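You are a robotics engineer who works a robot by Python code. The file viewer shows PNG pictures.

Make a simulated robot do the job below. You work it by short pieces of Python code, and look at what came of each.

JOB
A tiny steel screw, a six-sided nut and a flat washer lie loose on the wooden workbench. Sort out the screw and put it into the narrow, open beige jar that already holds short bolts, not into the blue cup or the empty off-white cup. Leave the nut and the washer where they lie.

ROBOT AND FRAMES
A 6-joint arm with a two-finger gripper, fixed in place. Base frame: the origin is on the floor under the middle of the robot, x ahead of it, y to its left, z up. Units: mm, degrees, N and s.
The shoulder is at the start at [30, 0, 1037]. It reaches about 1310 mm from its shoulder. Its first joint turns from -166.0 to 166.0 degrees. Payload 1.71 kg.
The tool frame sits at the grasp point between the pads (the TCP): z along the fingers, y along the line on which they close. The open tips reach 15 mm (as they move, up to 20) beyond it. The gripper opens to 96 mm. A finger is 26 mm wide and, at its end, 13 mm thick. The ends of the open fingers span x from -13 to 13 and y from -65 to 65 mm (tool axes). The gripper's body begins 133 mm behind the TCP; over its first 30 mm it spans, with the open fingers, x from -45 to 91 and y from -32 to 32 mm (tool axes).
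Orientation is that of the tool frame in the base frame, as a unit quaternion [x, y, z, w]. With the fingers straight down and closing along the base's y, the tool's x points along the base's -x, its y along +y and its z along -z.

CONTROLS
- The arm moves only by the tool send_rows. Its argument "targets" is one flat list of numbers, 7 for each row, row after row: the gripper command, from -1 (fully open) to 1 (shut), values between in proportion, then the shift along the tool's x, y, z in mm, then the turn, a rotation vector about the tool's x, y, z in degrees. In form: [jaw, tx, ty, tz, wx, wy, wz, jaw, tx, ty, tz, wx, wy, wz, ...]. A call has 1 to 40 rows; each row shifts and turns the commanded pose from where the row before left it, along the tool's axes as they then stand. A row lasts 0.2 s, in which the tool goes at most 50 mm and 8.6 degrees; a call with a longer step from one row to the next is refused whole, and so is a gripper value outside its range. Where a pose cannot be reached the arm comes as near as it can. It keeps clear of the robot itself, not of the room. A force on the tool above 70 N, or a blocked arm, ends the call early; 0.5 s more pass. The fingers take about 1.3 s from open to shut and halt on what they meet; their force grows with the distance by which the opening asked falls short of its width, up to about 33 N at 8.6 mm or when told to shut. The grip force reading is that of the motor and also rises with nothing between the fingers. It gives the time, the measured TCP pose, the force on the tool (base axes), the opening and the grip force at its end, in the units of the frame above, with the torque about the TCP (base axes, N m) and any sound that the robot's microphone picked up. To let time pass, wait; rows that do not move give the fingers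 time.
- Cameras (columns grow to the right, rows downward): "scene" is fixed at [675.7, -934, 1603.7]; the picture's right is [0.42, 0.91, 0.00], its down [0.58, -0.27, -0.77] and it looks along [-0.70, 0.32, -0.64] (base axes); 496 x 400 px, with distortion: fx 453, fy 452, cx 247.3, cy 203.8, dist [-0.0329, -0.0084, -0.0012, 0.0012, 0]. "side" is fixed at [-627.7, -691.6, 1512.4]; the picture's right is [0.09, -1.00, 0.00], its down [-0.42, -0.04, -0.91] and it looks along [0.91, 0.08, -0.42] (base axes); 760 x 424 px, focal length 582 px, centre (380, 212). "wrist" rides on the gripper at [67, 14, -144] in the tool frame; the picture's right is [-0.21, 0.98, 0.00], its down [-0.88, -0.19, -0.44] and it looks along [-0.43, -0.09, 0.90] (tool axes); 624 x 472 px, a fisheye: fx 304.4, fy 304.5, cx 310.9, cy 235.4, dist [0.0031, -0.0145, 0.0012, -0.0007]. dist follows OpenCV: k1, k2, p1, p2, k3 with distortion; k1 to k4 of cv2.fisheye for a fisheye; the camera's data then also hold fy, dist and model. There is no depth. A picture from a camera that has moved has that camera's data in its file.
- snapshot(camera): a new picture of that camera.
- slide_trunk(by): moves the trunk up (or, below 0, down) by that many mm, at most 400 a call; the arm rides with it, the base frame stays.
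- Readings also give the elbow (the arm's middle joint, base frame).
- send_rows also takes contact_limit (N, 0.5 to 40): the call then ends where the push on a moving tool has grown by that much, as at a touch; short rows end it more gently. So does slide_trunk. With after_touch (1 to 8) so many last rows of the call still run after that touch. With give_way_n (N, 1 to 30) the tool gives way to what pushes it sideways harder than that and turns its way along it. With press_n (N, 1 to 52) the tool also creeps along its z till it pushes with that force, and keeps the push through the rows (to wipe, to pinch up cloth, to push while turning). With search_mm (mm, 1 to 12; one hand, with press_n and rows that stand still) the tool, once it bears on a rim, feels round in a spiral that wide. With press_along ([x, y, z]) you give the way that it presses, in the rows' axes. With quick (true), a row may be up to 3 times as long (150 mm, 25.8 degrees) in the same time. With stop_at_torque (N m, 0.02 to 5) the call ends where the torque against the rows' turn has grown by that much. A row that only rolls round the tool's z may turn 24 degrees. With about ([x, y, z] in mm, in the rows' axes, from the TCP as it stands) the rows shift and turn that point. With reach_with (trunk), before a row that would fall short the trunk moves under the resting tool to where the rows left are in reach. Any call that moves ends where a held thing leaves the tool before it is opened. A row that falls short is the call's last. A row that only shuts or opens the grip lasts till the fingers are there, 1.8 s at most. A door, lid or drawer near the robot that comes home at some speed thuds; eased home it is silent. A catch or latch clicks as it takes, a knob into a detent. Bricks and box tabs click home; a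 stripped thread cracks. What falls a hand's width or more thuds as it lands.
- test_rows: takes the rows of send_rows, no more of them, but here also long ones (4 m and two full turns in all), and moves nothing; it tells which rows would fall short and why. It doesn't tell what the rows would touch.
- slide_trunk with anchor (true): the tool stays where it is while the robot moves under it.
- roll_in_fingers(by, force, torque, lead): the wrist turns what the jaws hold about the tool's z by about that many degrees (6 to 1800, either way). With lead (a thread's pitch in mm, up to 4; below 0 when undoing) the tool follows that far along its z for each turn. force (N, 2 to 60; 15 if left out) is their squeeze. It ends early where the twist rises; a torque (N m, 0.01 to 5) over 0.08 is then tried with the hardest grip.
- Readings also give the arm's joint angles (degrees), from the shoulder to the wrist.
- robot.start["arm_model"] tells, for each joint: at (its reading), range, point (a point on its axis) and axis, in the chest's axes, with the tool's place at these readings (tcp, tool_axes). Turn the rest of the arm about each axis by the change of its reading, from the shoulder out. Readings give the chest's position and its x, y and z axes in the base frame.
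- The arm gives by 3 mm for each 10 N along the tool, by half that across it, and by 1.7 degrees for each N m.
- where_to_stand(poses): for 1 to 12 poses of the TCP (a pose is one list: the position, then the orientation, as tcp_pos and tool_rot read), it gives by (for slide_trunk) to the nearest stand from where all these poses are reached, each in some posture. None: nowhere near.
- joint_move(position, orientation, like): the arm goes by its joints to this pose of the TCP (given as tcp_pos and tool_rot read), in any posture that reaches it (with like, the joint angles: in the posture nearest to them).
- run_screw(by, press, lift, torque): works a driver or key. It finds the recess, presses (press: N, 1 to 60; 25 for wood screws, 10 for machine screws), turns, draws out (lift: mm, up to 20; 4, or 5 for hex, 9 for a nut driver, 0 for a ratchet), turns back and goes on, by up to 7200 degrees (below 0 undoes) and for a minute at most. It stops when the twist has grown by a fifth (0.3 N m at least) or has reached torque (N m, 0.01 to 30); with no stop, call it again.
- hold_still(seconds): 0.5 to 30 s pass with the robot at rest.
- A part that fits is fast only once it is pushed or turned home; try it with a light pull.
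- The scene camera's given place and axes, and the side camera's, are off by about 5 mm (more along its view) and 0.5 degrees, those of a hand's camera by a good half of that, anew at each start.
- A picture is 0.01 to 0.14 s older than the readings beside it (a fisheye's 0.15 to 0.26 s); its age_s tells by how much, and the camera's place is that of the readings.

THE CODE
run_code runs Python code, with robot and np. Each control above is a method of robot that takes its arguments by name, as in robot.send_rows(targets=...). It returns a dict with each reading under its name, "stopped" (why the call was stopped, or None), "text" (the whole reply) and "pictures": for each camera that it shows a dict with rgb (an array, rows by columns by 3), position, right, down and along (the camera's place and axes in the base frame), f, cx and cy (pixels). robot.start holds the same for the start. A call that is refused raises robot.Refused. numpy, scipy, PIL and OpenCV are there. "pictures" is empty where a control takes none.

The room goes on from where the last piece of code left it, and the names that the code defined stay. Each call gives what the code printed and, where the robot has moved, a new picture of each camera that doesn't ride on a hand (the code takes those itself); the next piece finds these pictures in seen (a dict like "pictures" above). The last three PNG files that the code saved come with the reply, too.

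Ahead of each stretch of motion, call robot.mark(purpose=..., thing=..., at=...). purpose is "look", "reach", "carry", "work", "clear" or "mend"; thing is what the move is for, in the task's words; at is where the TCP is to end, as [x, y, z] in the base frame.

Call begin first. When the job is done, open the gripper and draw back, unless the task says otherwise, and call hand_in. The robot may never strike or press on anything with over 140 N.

Request:
begin()

```text
The code runs in /workdir/runs/start0.
time: 0.0
tcp_pos: [-178.7, -462.2, 1233.4]
tool_rot: [-0.001, 1.0, -0.002, 0.001]
force: [0.1, -0.3, 0.2]
ft_torque: [0.0, 0.01, 0.01]
opening: 96.0
finger_force: 0.1
joint angles: [111.9, -7.2, 0.0, 95.4, -0.7, 89.6, -111.9]
elbow: [54.1, 59.3, 1531.6]
trunk travel left (down, up): [-204.0, 186.0]
chest position: [-16.3, -0.1, 1037.9]
chest axes: [[0.9999, 0.0004, 0.0154], [-0.0004, 1.0, 0.0], [-0.0154, 0.0, 0.9999]]
at 0 s; pictures: scene, side
```

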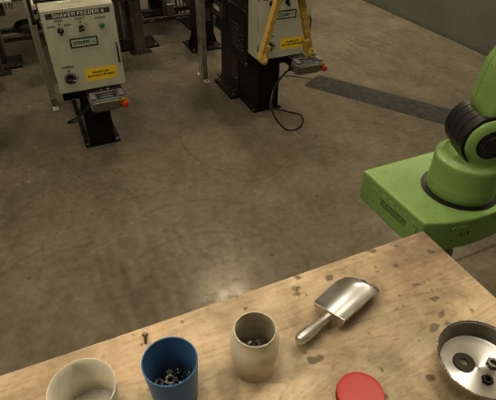

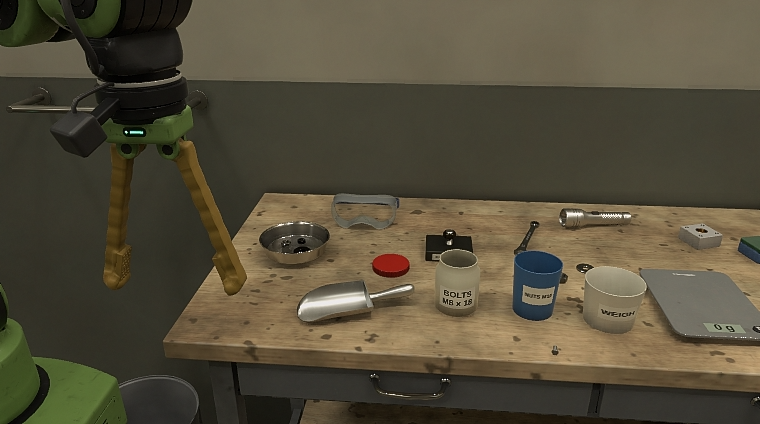

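```python
from PIL import Image
import cv2
s=robot.start
print({k:v for k,v in s.items() if k not in('pictures','text')})
for k,p in s['pictures'].items():
    print(k,{a:(b if a!='rgb' else b.shape) for a,b in p.items()})
def crop(p,x0,y0,x1,y1,z,name):
    im=Image.fromarray(p['rgb'] if isinstance(p,dict) else p).crop((x0,y0,x1,y1)).resize((int((x1-x0)*z),int((y1-y0)*z)),Image.BICUBIC); im.save(name)
crop(s['pictures']['scene'],30,280,330,400,4,'a.png')
crop(s['pictures']['side'],410,220,660,380,5,'b.png')
w=robot.snapshot(camera='wrist')
print(w['text'])
p=w['pictures']['wrist'];print({a:(b if a!='rgb' else b.shape) for a,b in p.items()})
crop(p,0,0,624,472,2,'c.png')
```

```text
{'stopped': None, 'time': 0.0, 'tcp_pos': [-178.7, -462.2, 1233.4], 'tool_rot': [-0.001, 1.0, -0.002, 0.001], 'force': [0.1, -0.3, 0.2], 'ft_torque': [0.0, 0.01, 0.01], 'opening': 96.0, 'finger_force': 0.1, 'joint angles': [111.9, -7.2, 0.0, 95.4, -0.7, 89.6, -111.9], 'elbow': [54.1, 59.3, 1531.6], 'trunk travel left (down, up)': [-204.0, 186.0], 'chest position': [-16.3, -0.1, 1037.9], 'chest axes': [[0.9999, 0.0004, 0.0154], [-0.0004, 1.0, 0.0], [-0.0154, 0.0, 0.9999]], 'arm_model': {'at': [111.91, -7.16, 0.0, 95.38, -0.72, 89.62, -111.94], 'range': [[-164.0, 164.0], [-52.0, 84.0], [0.0, 0.0], [28.0, 167.0], [-164.0, 164.0], [-115.0, 115.0], [-172.0, 172.0]], 'point': [[43.3, 0.0, -178.3], [46.0, 0.0, -0.3], [55.3, 17.3, 148.2], [76.9, 57.8, 494.6], [-94.9, -367.9, 454.0], [-132.2, -460.7, 454.6], [-134.2, -460.8, 389.6]], 'axis': [[-0.0154, 0.0, -0.9999], [0.0, 0.0, 0.0], [0.0, 0.0, 0.0], [0.0, 0.0, 0.0], [-0.3731, -0.9278, 0.0058], [0.9274, -0.3731, -0.0269], [-0.0296, -0.0015, -0.9996]], 'slides': [False, False, False, False, False, False, False], 'tcp': [-139.7, -461.0, 202.7], 'tool_axes':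 [[-0.9996, -0.0005, 0.0296], [-0.0006, 1.0, -0.0015], [-0.0296, -0.0015, -0.9996]]}}
scene {'position': array([ 675.7, -934. , 1603.7]), 'right': array([0.4163, 0.9092, 0.    ]), 'down': array([ 0.58  , -0.2656, -0.7701]), 'along': array([-0.7002,  0.3206, -0.6379]), 'f': 453.0, 'cx': 247.3, 'cy': 203.8, 'fy': 452.0, 'dist': array([-0.0329, -0.0084, -0.0012,  0.0012,  0.    ]), 'model': 'radial', 'age_s': 0.111, 'rgb': (400, 496, 3)}
wrist {'position': array([-244.7, -445.9, 1377.4]), 'right': array([2.063e-01, 9.785e-01, 7.000e-04]), 'down': array([ 0.8754, -0.1848,  0.4467]), 'along': array([ 0.4372, -0.0915, -0.8947]), 'f': 304.4, 'cx': 310.9, 'cy': 235.4, 'fy': 304.5, 'dist': array([ 0.0031, -0.0145,  0.0012, -0.0007]), 'model': 'fisheye', 'age_s': 0.222, 'rgb': (472, 624, 3)}
side {'position': array([-627.7, -691.6, 1512.4]), 'right': array([ 0.0908, -0.9959,  0.    ]), 'down': array([-0.4157, -0.0379, -0.9087]), 'along': array([ 0.905 ,  0.0825, -0.4174]), 'f': 582.5, 'cx': 380.0, 'cy': 212.0, 'age_s': 0.138, 'rgb': (424, 760, 3)}
taken
{'position': array([-244.7, -445.9, 1377.4]), 'right': array([2.063e-01, 9.785e-01, 7.000e-04]), 'down': array([ 0.8754, -0.1848,  0.4467]), 'along': array([ 0.4372, -0.0915, -0.8947]), 'f': 304.4, 'cx': 310.9, 'cy': 235.4, 'fy': 304.5, 'dist': array([ 0.0031, -0.0145,  0.0012, -0.0007]), 'model': 'fisheye', 'age_s': 0.222, 'rgb': (472, 624, 3)}
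at 0 s; pictures: a.png, b.png, c.png
```

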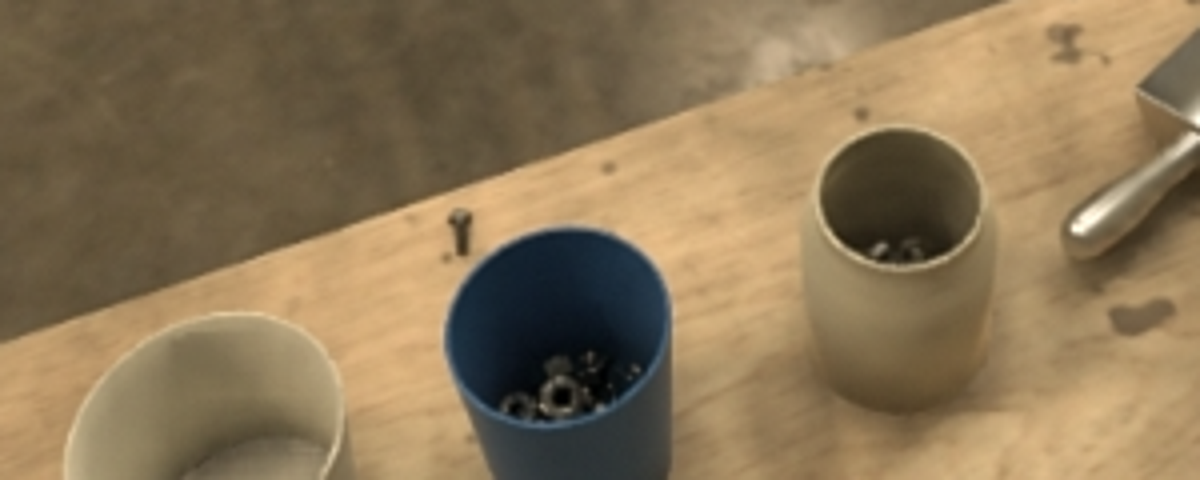

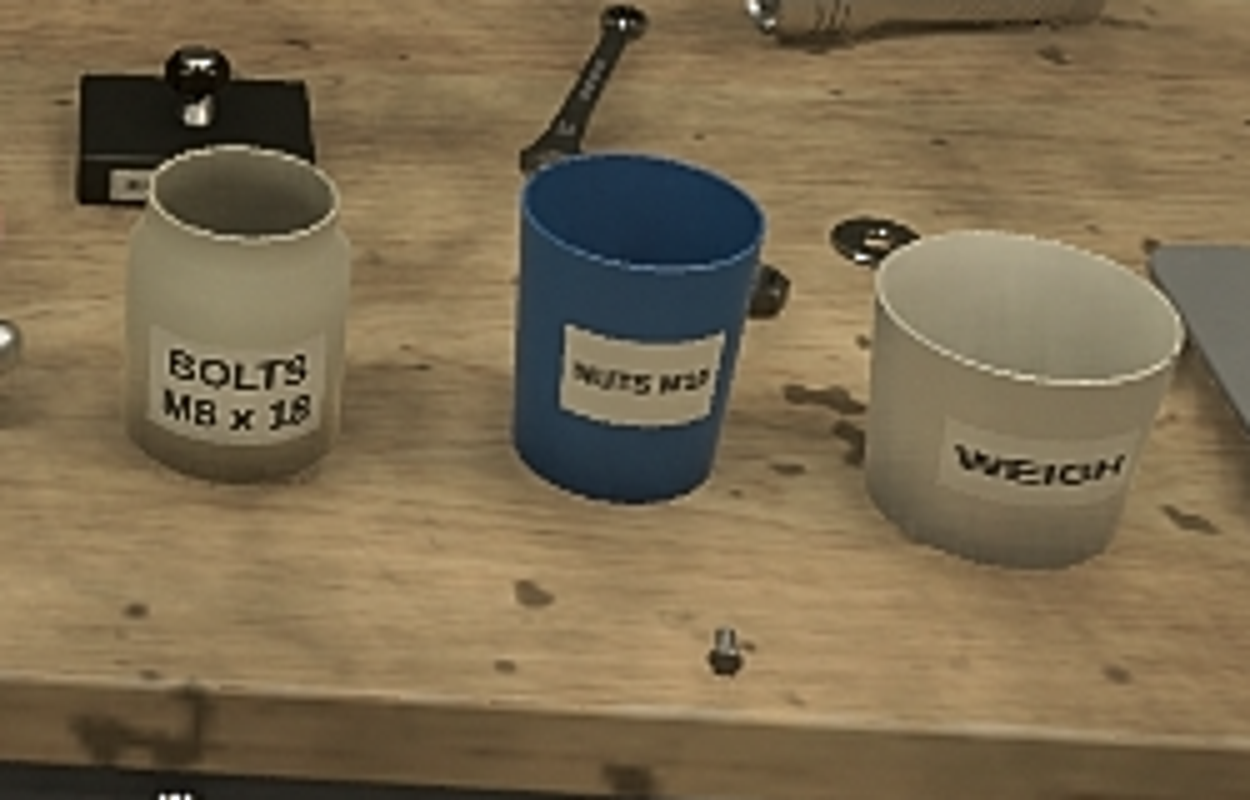

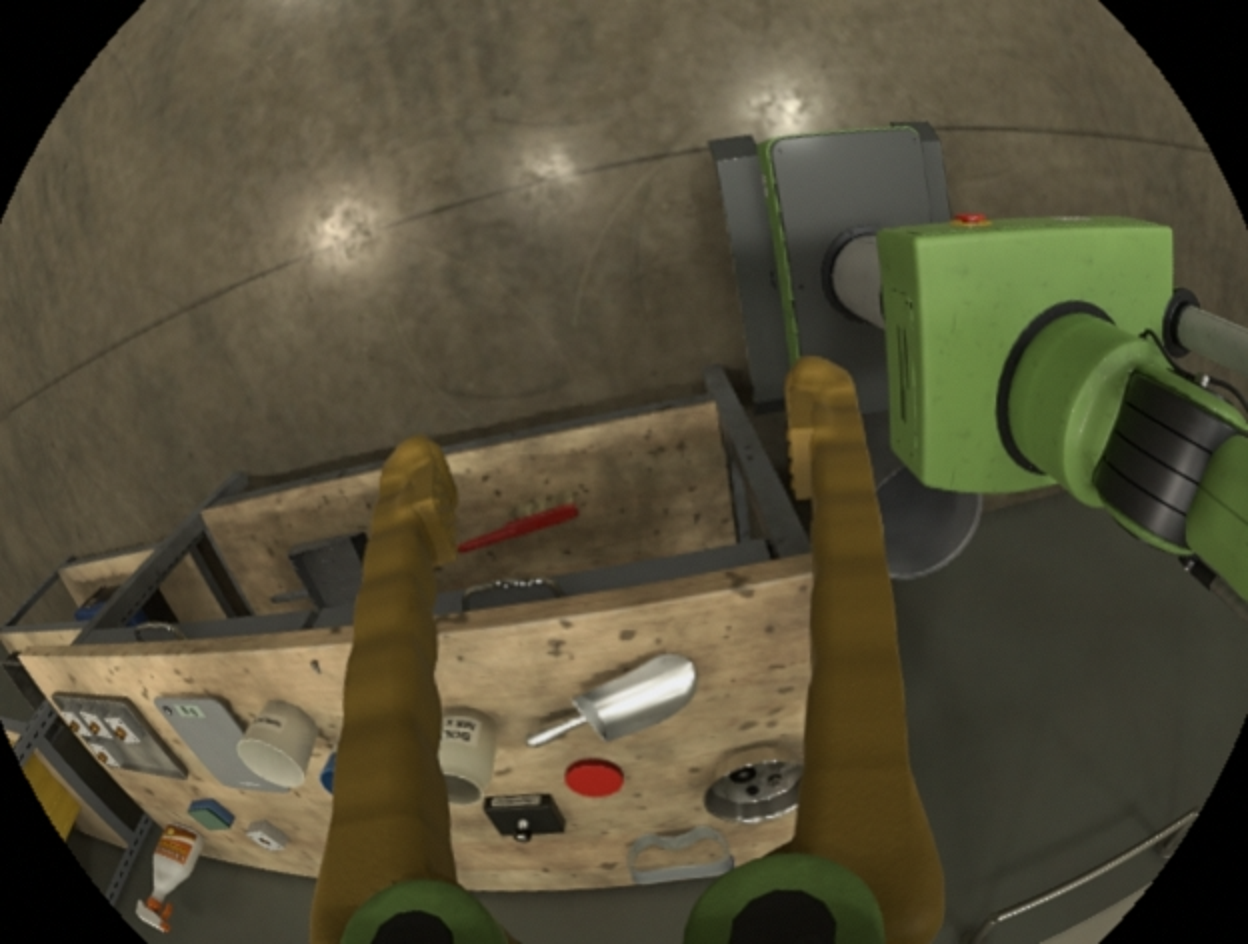

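```python
from scipy.spatial.transform import Rotation as R
def K(p): return np.array([[p['f'],0,p['cx']],[0,p.get('fy',p['f']),p['cy']],[0,0,1.]])
def ray(p,u,v):
    pt=np.array([[[u,v]]],float)
    if p.get('model')=='fisheye': n=cv2.fisheye.undistortPoints(pt,K(p),np.array(p['dist'],float))[0,0]
    elif 'dist' in p: n=cv2.undistortPoints(pt,K(p),np.array(p['dist'],float))[0,0]
    else: n=[(u-p['cx'])/p['f'],(v-p['cy'])/p['f']]
    d=n[0]*np.array(p['right'])+n[1]*np.array(p['down'])+np.array(p['along'])
    return np.array(p['position'],float),d/np.linalg.norm(d)
def proj(p,X):
    X=np.atleast_2d(np.array(X,float))-p['position']
    c=np.stack([X@p['right'],X@p['down'],X@p['along']],1)
    if p.get('model')=='fisheye': uv=cv2.fisheye.projectPoints(c[None],np.zeros(3),np.zeros(3),K(p),np.array(p['dist'],float))[0][0]
    else: uv=cv2.projectPoints(c,np.zeros(3),np.zeros(3),K(p),np.array(p.get('dist',np.zeros(5)),float))[0][:,0]
    return uv
def tri(rs):
    A=np.zeros((3,3));b=np.zeros(3)
    for o,d in rs:
        M=np.eye(3)-np.outer(d,d);A+=M;b+=M@o
    X=np.linalg.solve(A,b)
    return X,[round(float(np.linalg.norm(np.cross(X-o,d))),1) for o,d in rs]
def onz(p,u,v,z):
    o,d=ray(p,u,v);return o+d*(z-o[2])/d[2]
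sc=s['pictures']['scene'];sd=s['pictures']['side'];w0=w['pictures']['wrist']
A=lambda u,v:ray(sc,30+u/4-.5,280+v/4-.5)
B=lambda u,v:ray(sd,410+u/5-.5,220+v/5-.5)
C=lambda u,v:ray(w0,u/2-.5,v/2-.5)
np.set_printoptions(precision=1,suppress=True)
print('head',tri([A(460,216),B(726,660)]),tri([A(460,216),B(726,660),C(315,663)]))
print('tip',tri([A(463,253),B(725,632)]))
print('jar rim',tri([A(901,197),B(244,192)]))
print('blue rim',tri([A(558,327),B(644,211)]))
print('white rim',tri([A(204,430),B(1029,307)]),tri([B(1029,307),C(271,761)]))
print('spot',tri([A(608,167),B(505,666)]))
print('spot2',tri([A(861,114),B(136,610)]))
print('corner',tri([ray(sc,423,232),ray(sd,164,341)]))
print('red lid',tri([ray(sc,359.5,388),ray(sd,391,262),C(594,779)]))
crop(w0,130,300,190,360,14,'c.png')
crop(sc,130,322,162,354,25,'a.png')
crop(sd,539,335,571,367,25,'b.png')
```

```text
head (array([ 166.7, -905.6,  906.6]), [0.9, 0.9]) (array([ 163.8, -906.5,  905.9]), [2.8, 2.3, 3.9])
tip (array([ 184.6, -909. ,  904.4]), [0.6, 0.6])
jar rim (array([ 298.4, -748.5, 1000.4]), [0.0, 0.0])
blue rim (array([ 297.4, -888.8, 1000.4]), [0.7, 0.7])
white rim (array([  273.5, -1018.2,   982.3]), [0.8, 0.8]) (array([  263.4, -1015.1,   984.3]), [3.6, 3.6])
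spot (array([ 164.8, -835. ,  900.6]), [0.4, 0.4])
spot2 (array([ 185. , -714.5,  899.5]), [0.3, 0.3])
corner (array([ 153.9, -248.1,  890.7]), [1.7, 1.7])
red lid (array([ 415.8, -619.6,  914. ]), [2.6, 4.3, 6.1])
at 0 s; pictures: c.png, a.png, b.png
```

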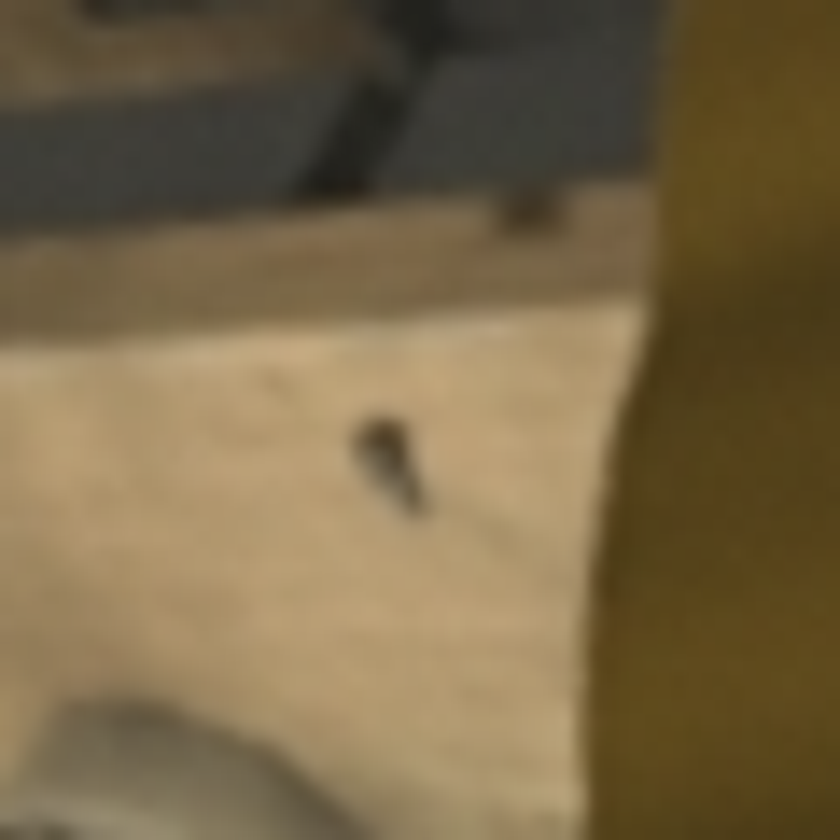

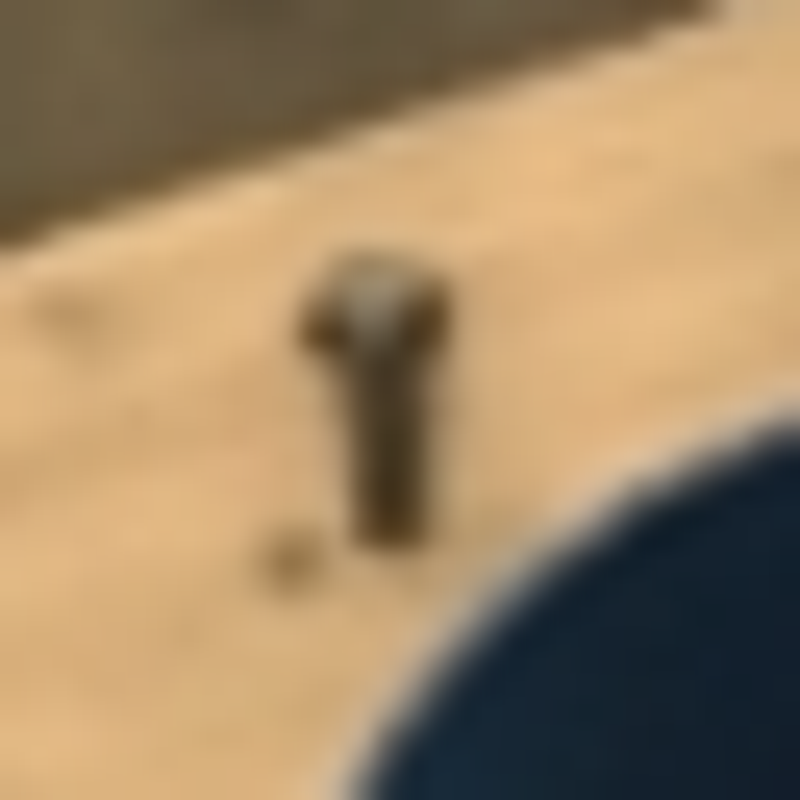

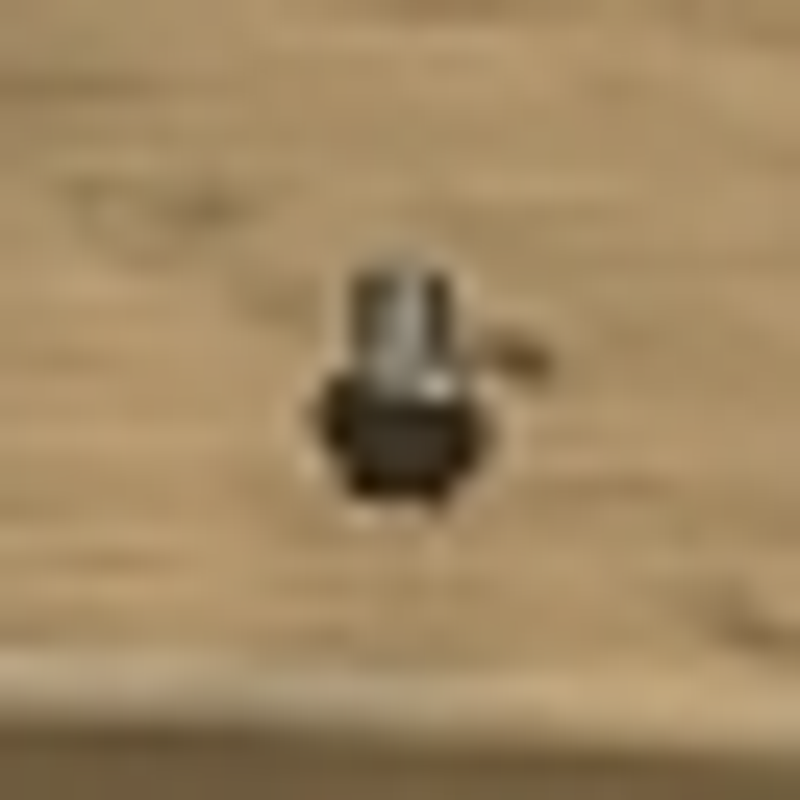

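```python
h=onz(sc,130+376/25-.5,322+305/25-.5,905);t=onz(sc,130+391/25-.5,322+525/25-.5,903)
print(h,t,np.degrees(np.arctan2(*(t-h)[1::-1])))
h=onz(sd,539+400/25-.5,335+440/25-.5,905);t=onz(sd,539+402/25-.5,335+305/25-.5,903)
print(h,t,np.degrees(np.arctan2(*(t-h)[1::-1])))
crop(sd,80,200,270,310,6,'a.png')
crop(w0,160,160,480,320,4,'b.png')
def Rdown(yaw): return R.from_euler('z',yaw,degrees=True)*R.from_quat([0,1,0,0])
def jaw(op): return 1-2*op/96
def mkrows(p0,r0,poses):
    rows=[];p=np.array(p0,float);r=r0
    for (j,q,rr) in poses:
        d=r.inv().apply(np.array(q)-p);wv=(r.inv()*rr).as_rotvec(degrees=True)
        rows+= [float(j),*map(float,d),*map(float,wv)];p=np.array(q,float);r=rr
    return rows
def ease(t): return t*t*(3-2*t)
def bez(P,t):
    P=[np.array(x,float) for x in P]
    while len(P)>1: P=[a+(b-a)*t for a,b in zip(P,P[1:])]
    return P[0]
def path(P,r0,r1,j0,j1,n):
    dv=(r0.inv()*r1).as_rotvec()
    out=[]
    for i in range(1,n+1):
        t=ease(i/n)
        out.append((j0+(j1-j0)*min(1,i/(0.7*n)),bez(P,t),r0*R.from_rotvec(dv*t)))
    return out
p0=np.array(s['tcp_pos']);r0=R.from_quat(s['tool_rot'])
r1=Rdown(-13)
H1=np.array([172,-907,990.])
ps=path([p0,[60,-800,1200],[172,-907,1110],H1],r0,r1,-1,jaw(32),22)
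rows=mkrows(p0,r0,ps)
print(np.linalg.norm(np.array(rows).reshape(-1,7)[:,1:4],axis=1))
print(robot.test_rows(targets=rows)['text'])
print(robot.where_to_stand(poses=[[172,-907,918,*r1.as_quat()],[298,-748,1000,*r1.as_quat()],[298,-748,1100,*r1.as_quat()]])['text'])
```

```text
[ 166.3 -904.6  905. ] [ 183.3 -908.4  903. ] -12.41086797724677
[ 167.2 -906.5  905. ] [ 184.2 -909.8  903. ] -11.237173712411185
[ 7.5 21.1 32.6 41.6 48.  51.8 53.3 52.8 50.6 47.1 42.9 38.2 33.5 29.
 25.1 21.6 18.6 15.7 12.9  9.7  6.2  2.2]
every row is in reach
by: 100.0
at 0 s; pictures: scene, side, a.png, b.png
```

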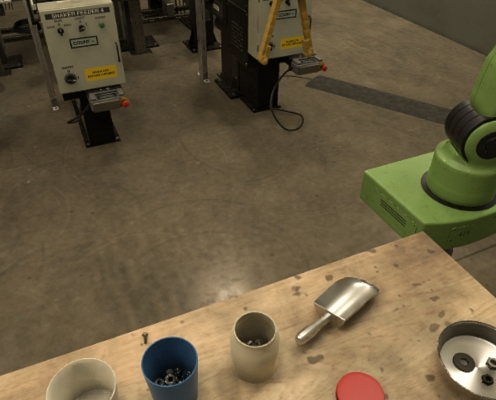

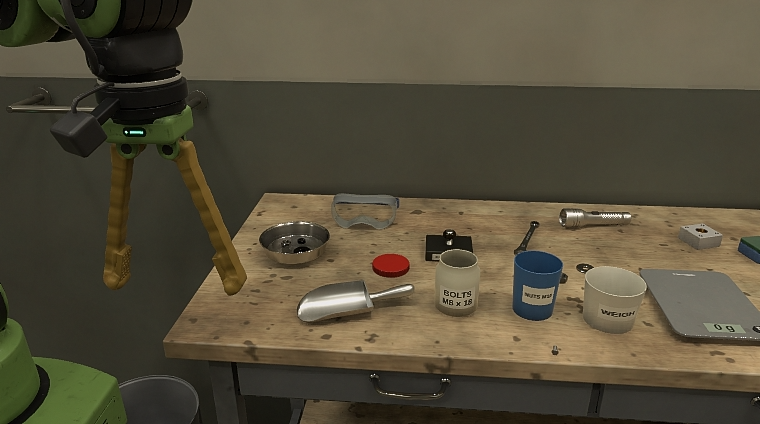

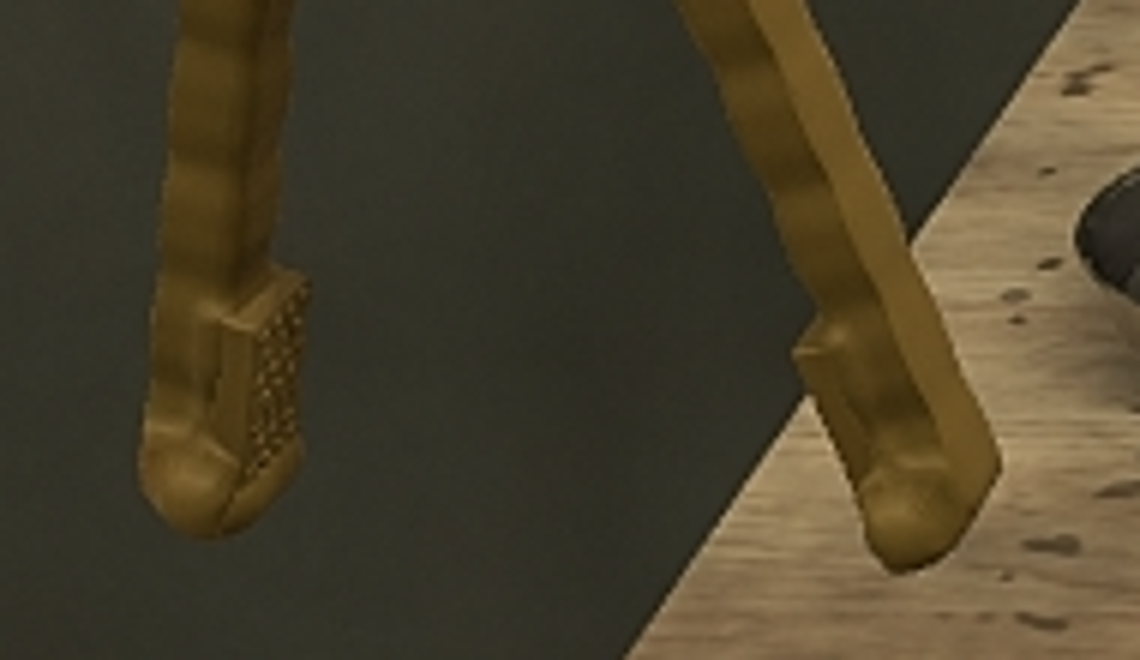

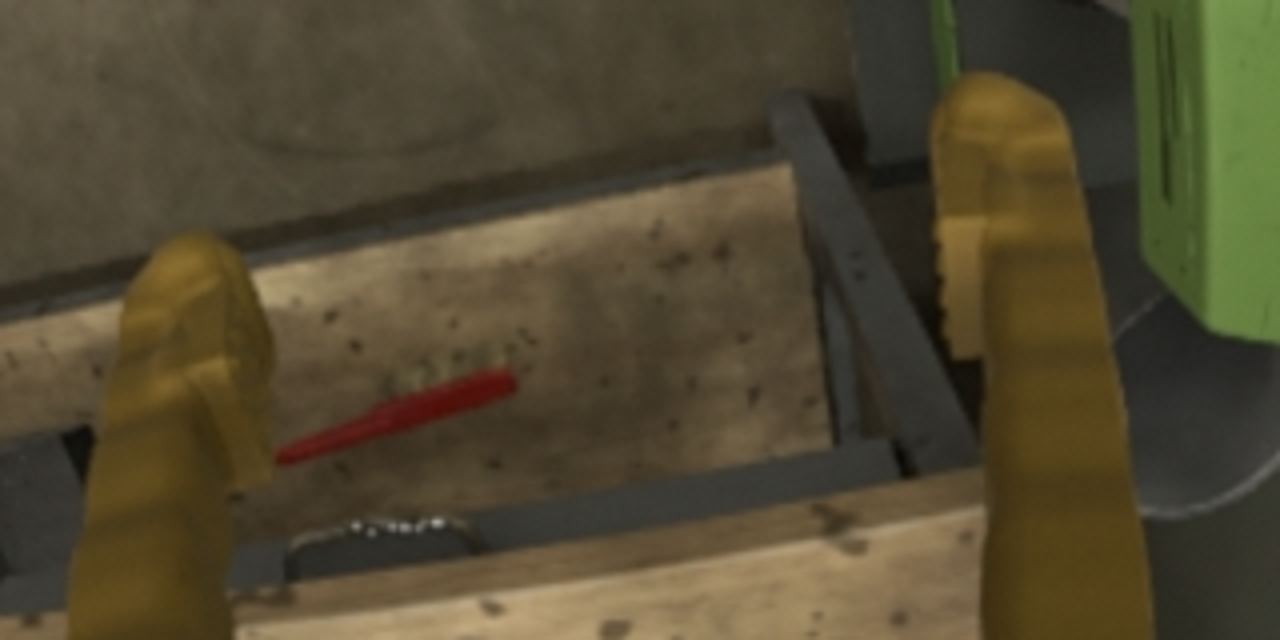

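```python
r1=Rdown(-12)
pl=[(0,H1,r1),(0,[172,-907,916],r1),(0,[172,-907,1060],r1),(0,[298,-748,1060],r1),(0,[298,-748,980],r1),(0,[298,-748,1100],r1)]
print(robot.test_rows(targets=mkrows(p0,r0,pl))['text'])
for q in pl: print(q[1],robot.where_to_stand(poses=[[*map(float,q[1]),*r1.as_quat()]])['text'])
# jar size
for (u,v) in [(818,195),(984,197),(900,126),(902,267)]:
    o,d=A(u,v);print(o+d*(1000-o[2])/d[2])
for (u,v) in [(150,190),(339,197),(244,146),(244,238)]:
    o,d=B(u,v);print(o+d*(1000-o[2])/d[2])
```

```text
every row is in reach
[ 172. -907.  990.] by: 100.0
[172, -907, 916] by: 0.0
[172, -907, 1060] by: 100.0
[298, -748, 1060] by: 0.0
[298, -748, 980] by: 0.0
[298, -748, 1100] by: 0.0
[ 283.8 -777.6 1000. ]
[ 311.8 -718.8 1000. ]
[ 267.1 -734.1 1000. ]
[ 326.8 -761.5 1000. ]
[ 297.5 -714.9 1000. ]
[ 298.5 -782.4 1000. ]
[ 334.2 -749.6 1000. ]
[ 266.  -747.5 1000. ]
at 0 s; pictures: scene, side
```

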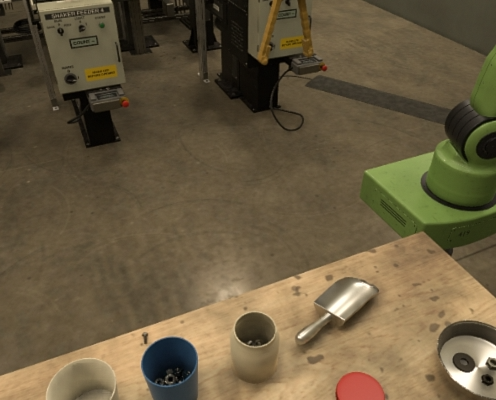

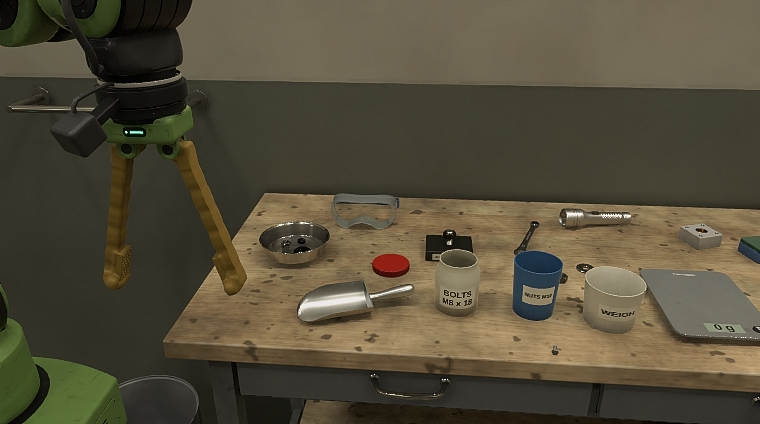

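```python
H1=np.array([172,-907,968.])
ps=path([p0,[50,-780,1190],[172,-907,1090],H1],r0,r1,-1,jaw(32),25)
rows=mkrows(p0,r0,ps)
print(np.linalg.norm(np.array(rows).reshape(-1,7)[:,1:4],axis=1).max())
t=robot.test_rows(targets=rows)['text'];print(t)
assert 'every row' in t
robot.mark(purpose='reach',thing='tiny steel screw',at=[172,-907,921])
a=robot.send_rows(targets=rows);print(a['text'])
cp,cr=H1.copy(),r1
w1=robot.snapshot(camera='wrist')['pictures']['wrist']
crop(w1,0,0,624,472,2,'a.png');crop(w1,240,130,400,290,7,'b.png')
sd1=robot.snapshot(camera='side')['pictures']['side'];sc1=robot.snapshot(camera='scene')['pictures']['scene']
crop(sd1,500,260,620,380,8,'c.png')
```

```text
46.37054385616306
every row is in reach
time: 6.0
tcp_pos: [172.2, -905.5, 967.9]
tool_rot: [0.107, 0.994, 0.0, -0.002]
force: [-0.2, 1.0, 0.4]
ft_torque: [-0.01, 0.0, -0.02]
opening: 31.3
finger_force: 0.0
joint angles: [82.1, 48.9, 0.0, 108.0, 0.5, 89.9, -69.9]
elbow: [80.0, -373.0, 1366.1]
joints allow a turn about the tool's z of: [240.0, -100.0]
trunk travel left (down, up): [-204.0, 186.0]
chest position: [16.2, -0.5, 1035.6]
chest axes: [[0.9999, 0.0, -0.0154], [0.0, 1.0, 0.0001], [0.0154, -0.0001, 0.9999]]
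at 6 s; pictures: scene, side, a.png, b.png, c.png
```

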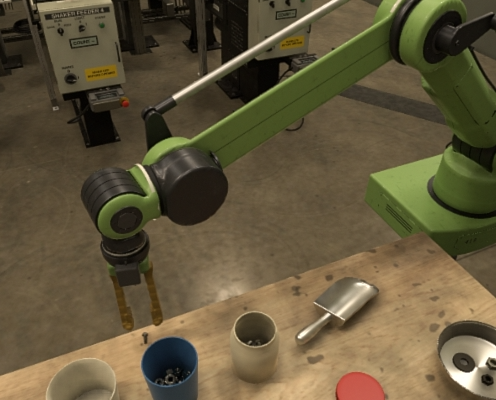

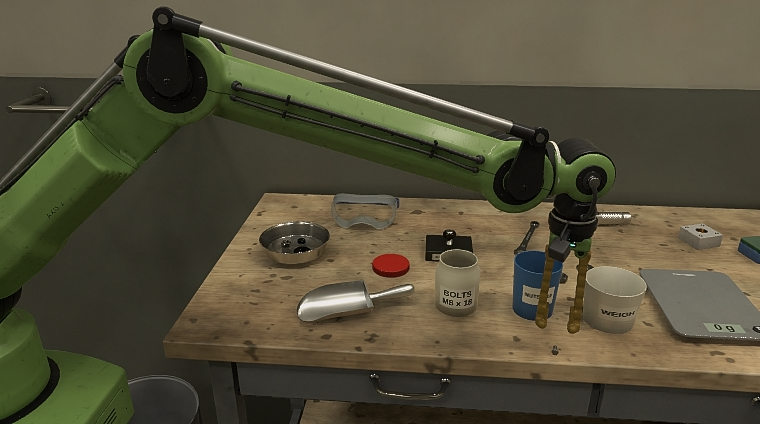

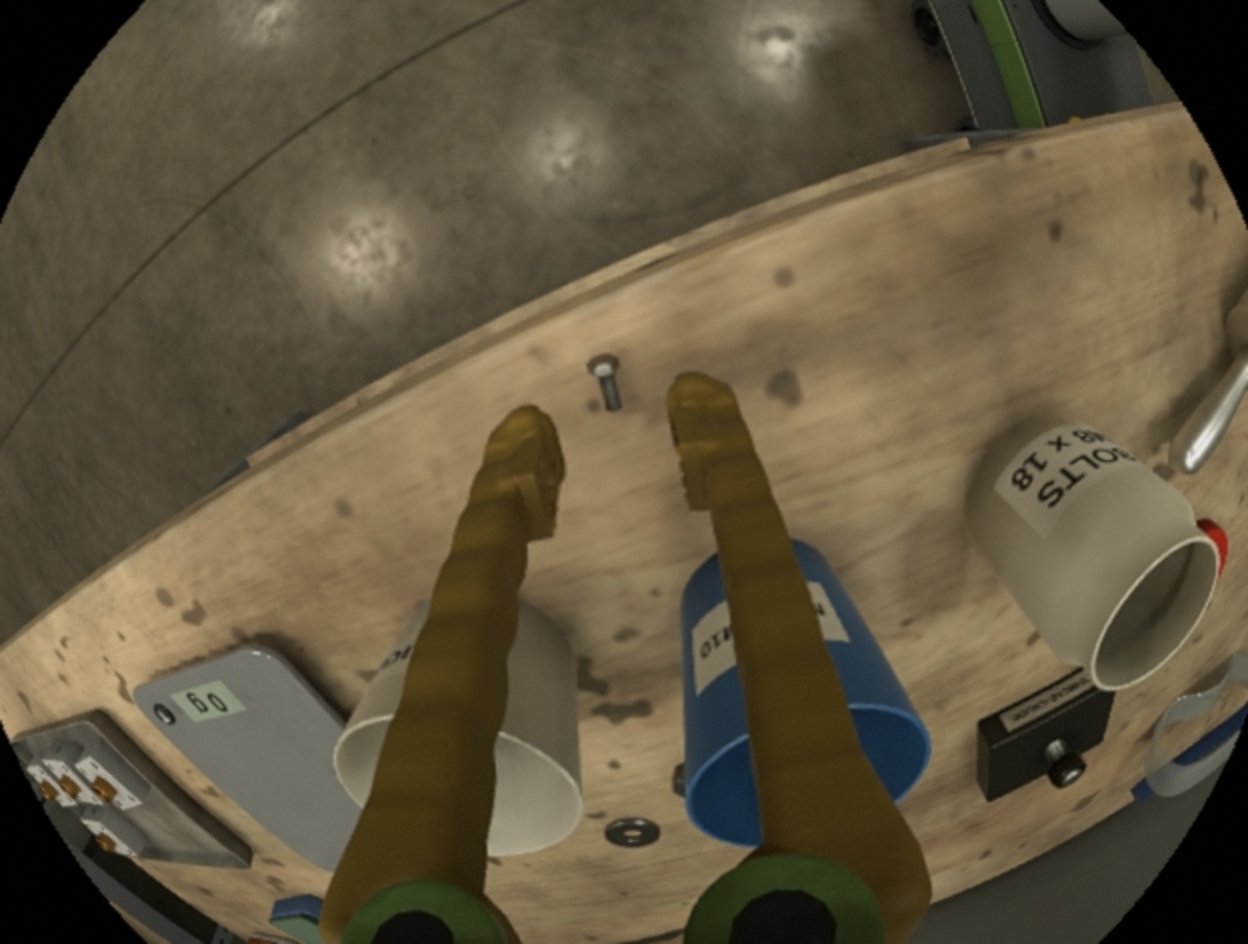

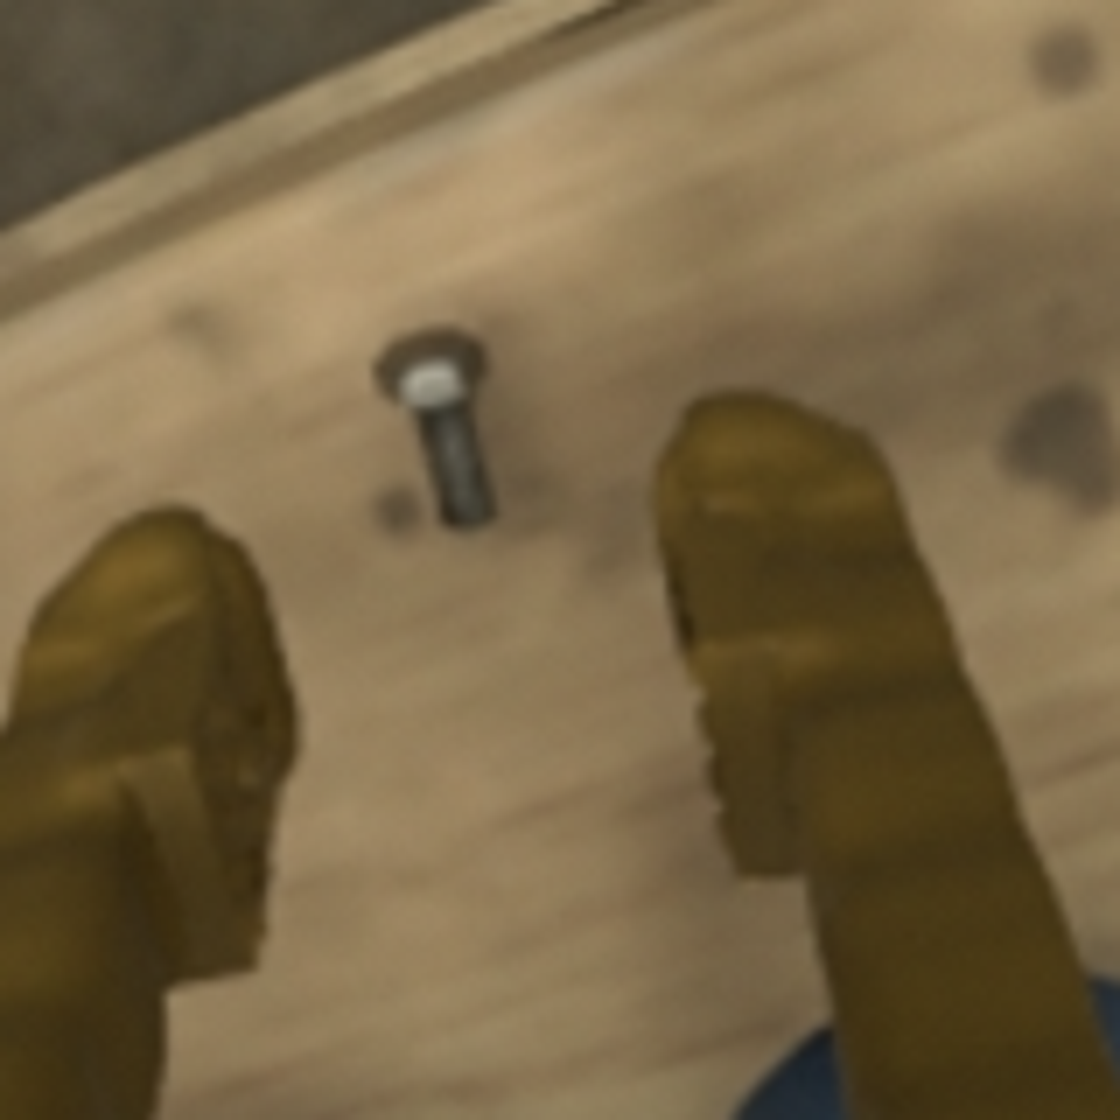

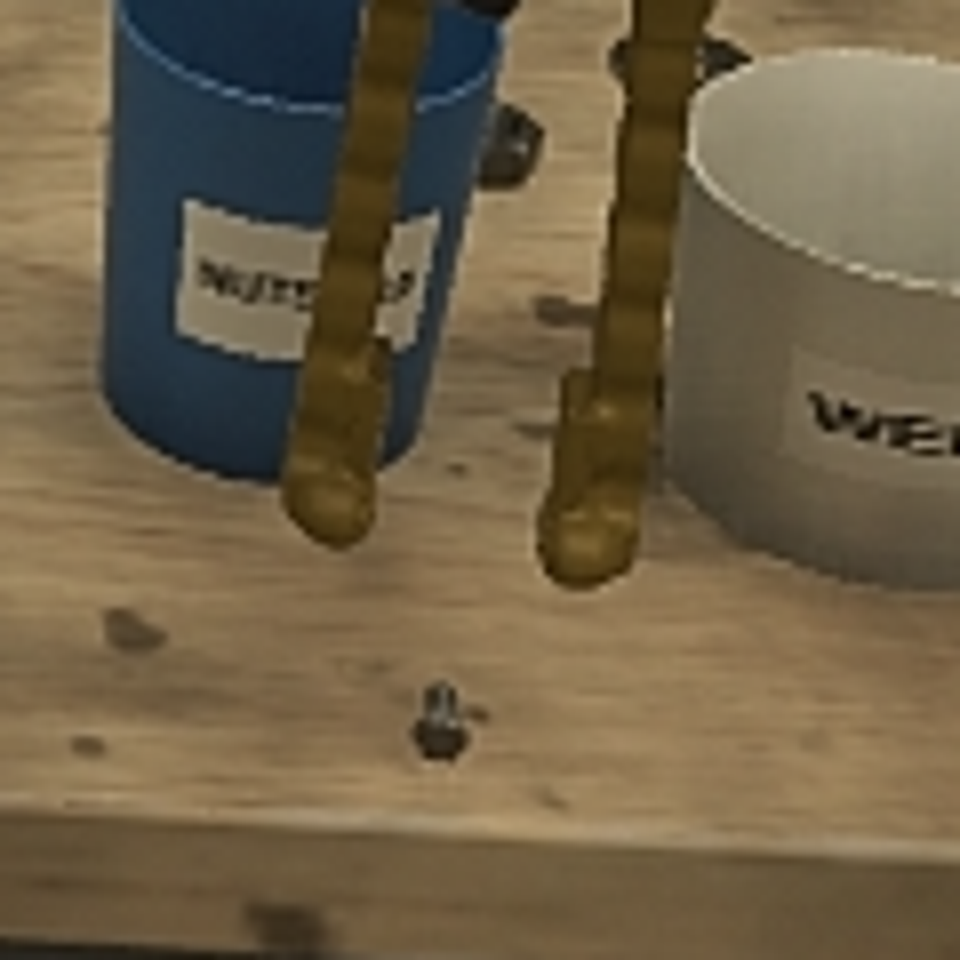

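```python
D=lambda u,v:ray(w1,240+u/7-.5,130+v/7-.5)
E=lambda u,v:ray(w1,u/2-.5,v/2-.5)
def hit(r,z): return r[0]+r[1]*(z-r[0][2])/r[1][2]
print(w1['position'],w1['along'])
for z in (898,900,902):
    h=hit(D(432,370),z+5);t=hit(D(468,518),z+3);print(z,h,t,np.degrees(np.arctan2(*(t-h)[1::-1])),'headw',np.linalg.norm(hit(D(376,378),z+5)-hit(D(487,356),z+5)),'shank',np.linalg.norm(hit(D(432,475),z+3)-hit(D(486,463),z+3)))
print('spot',tri([A(608,167),B(505,666),D(1065,60)]),hit(D(1065,60),900))
print('spot2',tri([A(861,114),B(136,610),E(1055,231)]),hit(E(1055,231),900))
print('spot3',tri([ray(sc,130+291/25-.5,322+560/25-.5),ray(sd,539+520/25-.5,335+355/25-.5),D(398,513)]),hit(D(398,513),900))
print('head',tri([A(460,216),B(726,660),D(432,370)]),tri([C(315,663),D(432,370)]))
print('jar',tri([A(901,197),B(244,192),E(1156,612)]))
tp=np.array(a['tcp_pos']);tr=R.from_quat(a['tool_rot'])
def over(p,x0,y0,x1,y1,z,pts,name):
    im=np.array(Image.fromarray(p['rgb']).crop((x0,y0,x1,y1)).resize((int((x1-x0)*z),int((y1-y0)*z)),Image.BICUBIC))
    im=(255*(im/255.)**0.7).astype(np.uint8)
    for (u,v) in proj(p,pts): cv2.circle(im,(int((u+.5-x0)*z),int((v+.5-y0)*z)),3,(255,0,0),-1)
    Image.fromarray(im).save(name)
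pts=[tp+tr.apply([x,y,z]) for x in(-13,0,13) for y in(-15.65,15.65) for z in (-15,0,19.5)]
over(w1,240,150,400,290,7,pts,'a.png')
pts=[tp+tr.apply([x,y,z]) for x in(0,) for y in(-28.6,-15.65,15.65,28.6) for z in (-15,0,19.5)]
over(sd1,520,290,600,370,12,pts,'b.png')
over(sc1,105,280,185,360,12,pts,'c.png')
```

```text
[ 112.5 -877.4 1111.5] [ 0.4 -0.2 -0.9]
898 [ 164.2 -908.3  903. ] [ 180.9 -912.   901. ] -12.159176972519223 headw 11.504880104370459 shank 5.778155623456164
900 [ 163.7 -908.1  905. ] [ 180.3 -911.6  903. ] -12.165140380199347 headw 11.394521542218092 shank 5.723256282615647
902 [ 163.2 -907.8  907. ] [ 179.6 -911.3  905. ] -12.171215538926463 headw 11.284162980065954 shank 5.668356941775241
spot (array([ 162.6, -835.4,  899.9]), [1.7, 1.9, 2.7]) [ 160.1 -836.8  900. ]
spot2 (array([ 182.4, -714.3,  898.5]), [1.6, 2.4, 3.0]) [ 178.8 -716.5  900. ]
spot3 (array([ 179.8, -917. ,  900.9]), [2.1, 1.6, 2.7]) [ 177.7 -918.6  900. ]
head (array([ 165.2, -906.3,  906.3]), [2.1, 1.1, 2.4]) (array([ 162.7, -909. ,  904.3]), [1.4, 1.4])
jar (array([ 296.3, -747.9,  997.6]), [0.5, 3.5, 3.5])
at 6 s; pictures: a.png, b.png, c.png
```

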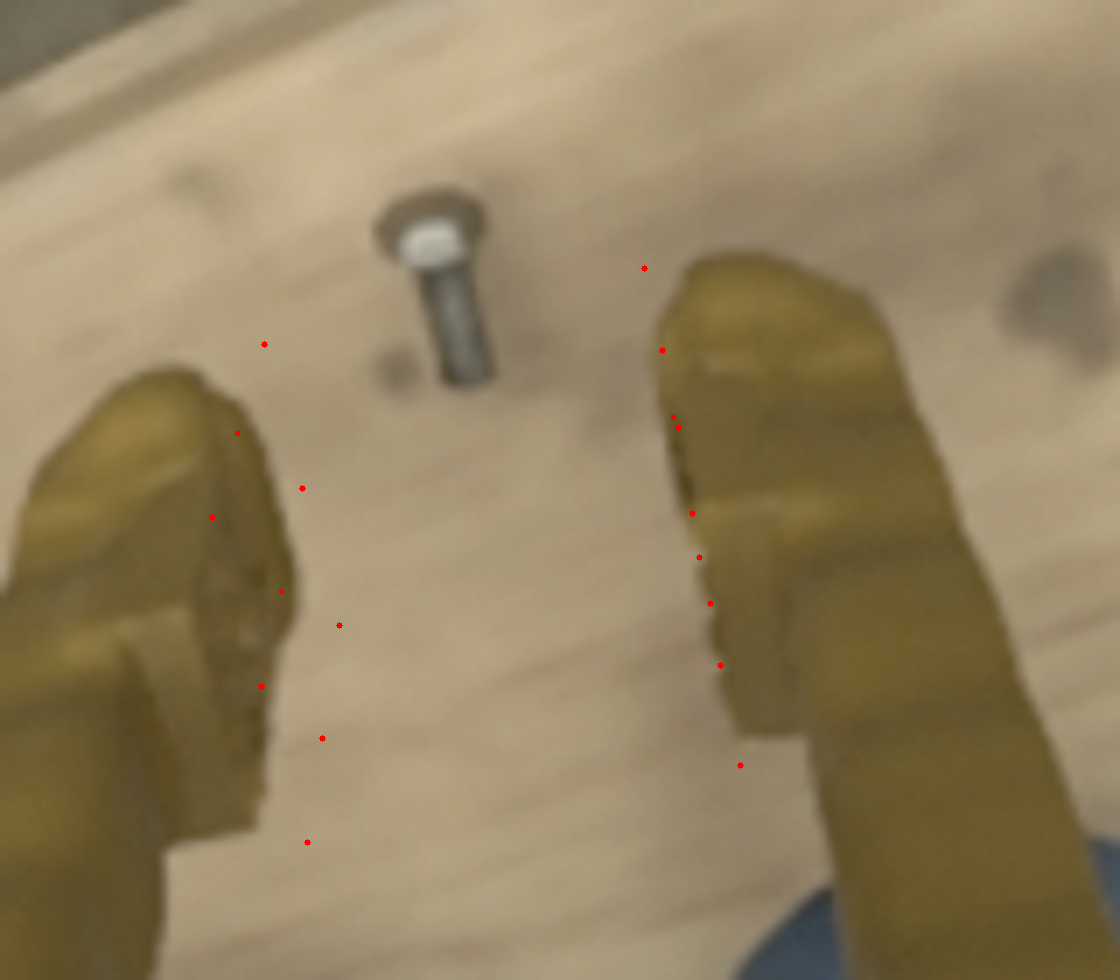

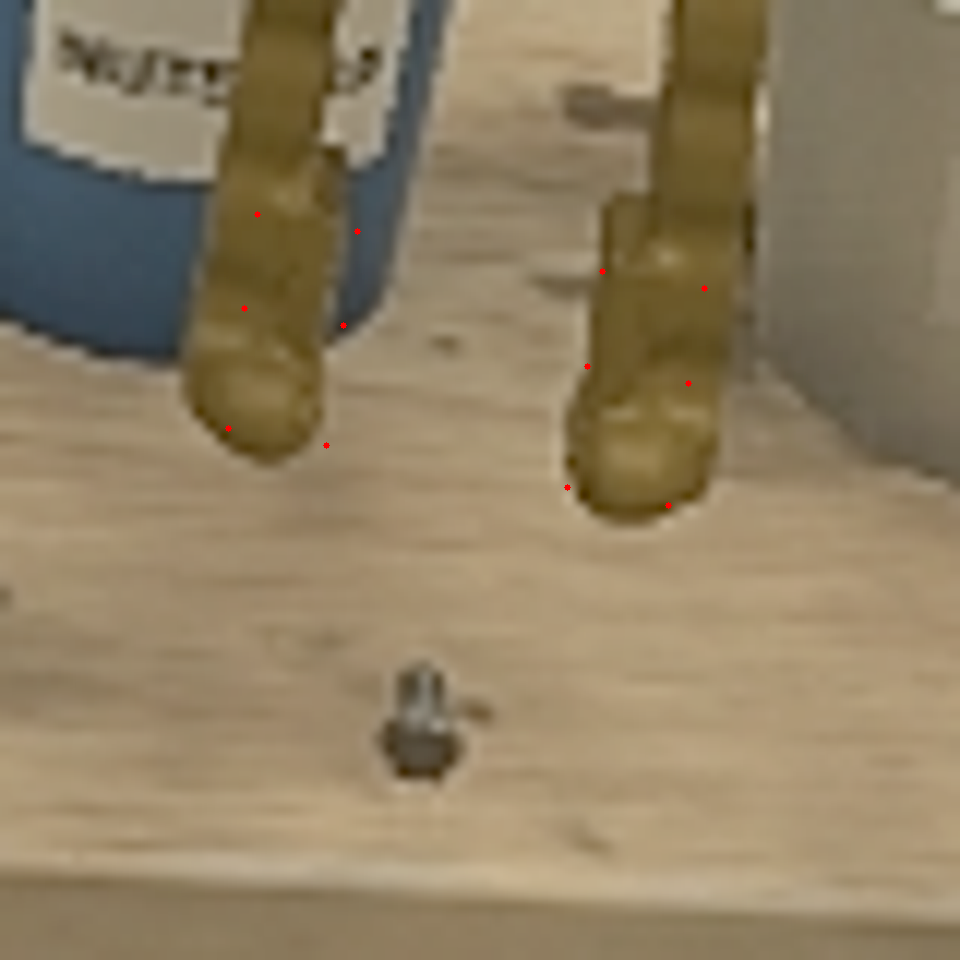

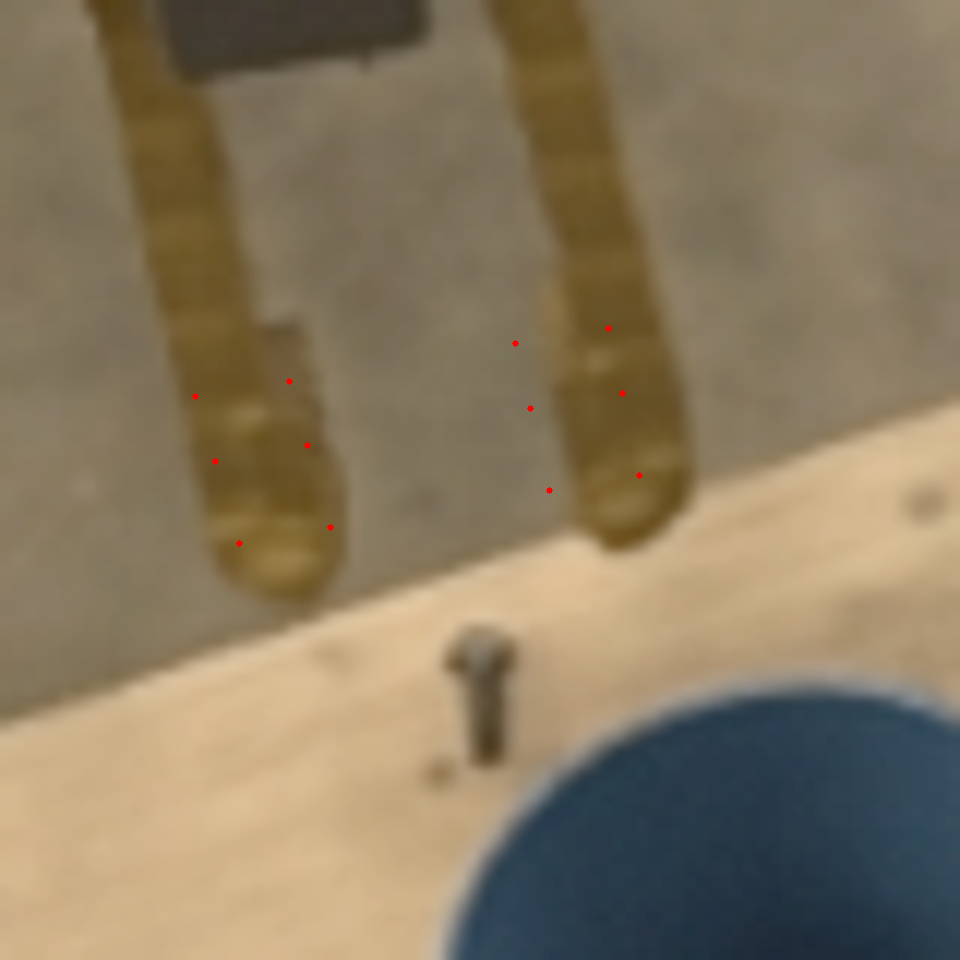

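```python
def line(a,tgt,j0,j1,n,rt=None):
    p=np.array(a['tcp_pos']);r=R.from_quat(a['tool_rot'])
    return mkrows(p,r,path([p,tgt],r,rt if rt is not None else r,j0,j1,n))
G=np.array([166.3,-908.5,926])
p=np.array(a['tcp_pos']);r=R.from_quat(a['tool_rot'])
rows=mkrows(p,r,path([p,[G[0],G[1],950],G],r,r,jaw(32),jaw(24),7))
robot.mark(purpose='reach',thing='tiny steel screw',at=[166.3,-908.5,920])
a=robot.send_rows(targets=rows);print(a['text'])
w2=robot.snapshot(camera='wrist')['pictures']['wrist']
sd2=robot.snapshot(camera='side')['pictures']['side'];sc2=robot.snapshot(camera='scene')['pictures']['scene']
tp=np.array(a['tcp_pos']);tr=R.from_quat(a['tool_rot'])
pts=[[163.7,-908.1,905],[180.3,-911.6,903],[177.7,-918.6,900]]
over(w2,260,160,380,280,9,pts,'a.png')
crop(sd2,525,315,585,375,14,'b.png');crop(sc2,115,305,175,365,14,'c.png')
```

```text
time: 7.8
tcp_pos: [167.1, -909.9, 926.2]
tool_rot: [0.106, 0.994, -0.002, 0.0]
force: [-0.6, 0.0, -0.3]
ft_torque: [0.02, -0.02, -0.01]
opening: 24.1
finger_force: 0.1
joint angles: [82.5, 51.1, 0.0, 111.6, 0.8, 89.7, -70.3]
elbow: [81.2, -384.0, 1348.6]
joints allow a turn about the tool's z of: [240.0, -100.0]
trunk travel left (down, up): [-204.0, 186.0]
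chest position: [16.3, -0.7, 1035.6]
chest axes: [[0.9999, 0.0, -0.0155], [0.0, 1.0, 0.0003], [0.0155, -0.0003, 0.9999]]
at 8 s; pictures: scene, side, a.png, b.png, c.png
```

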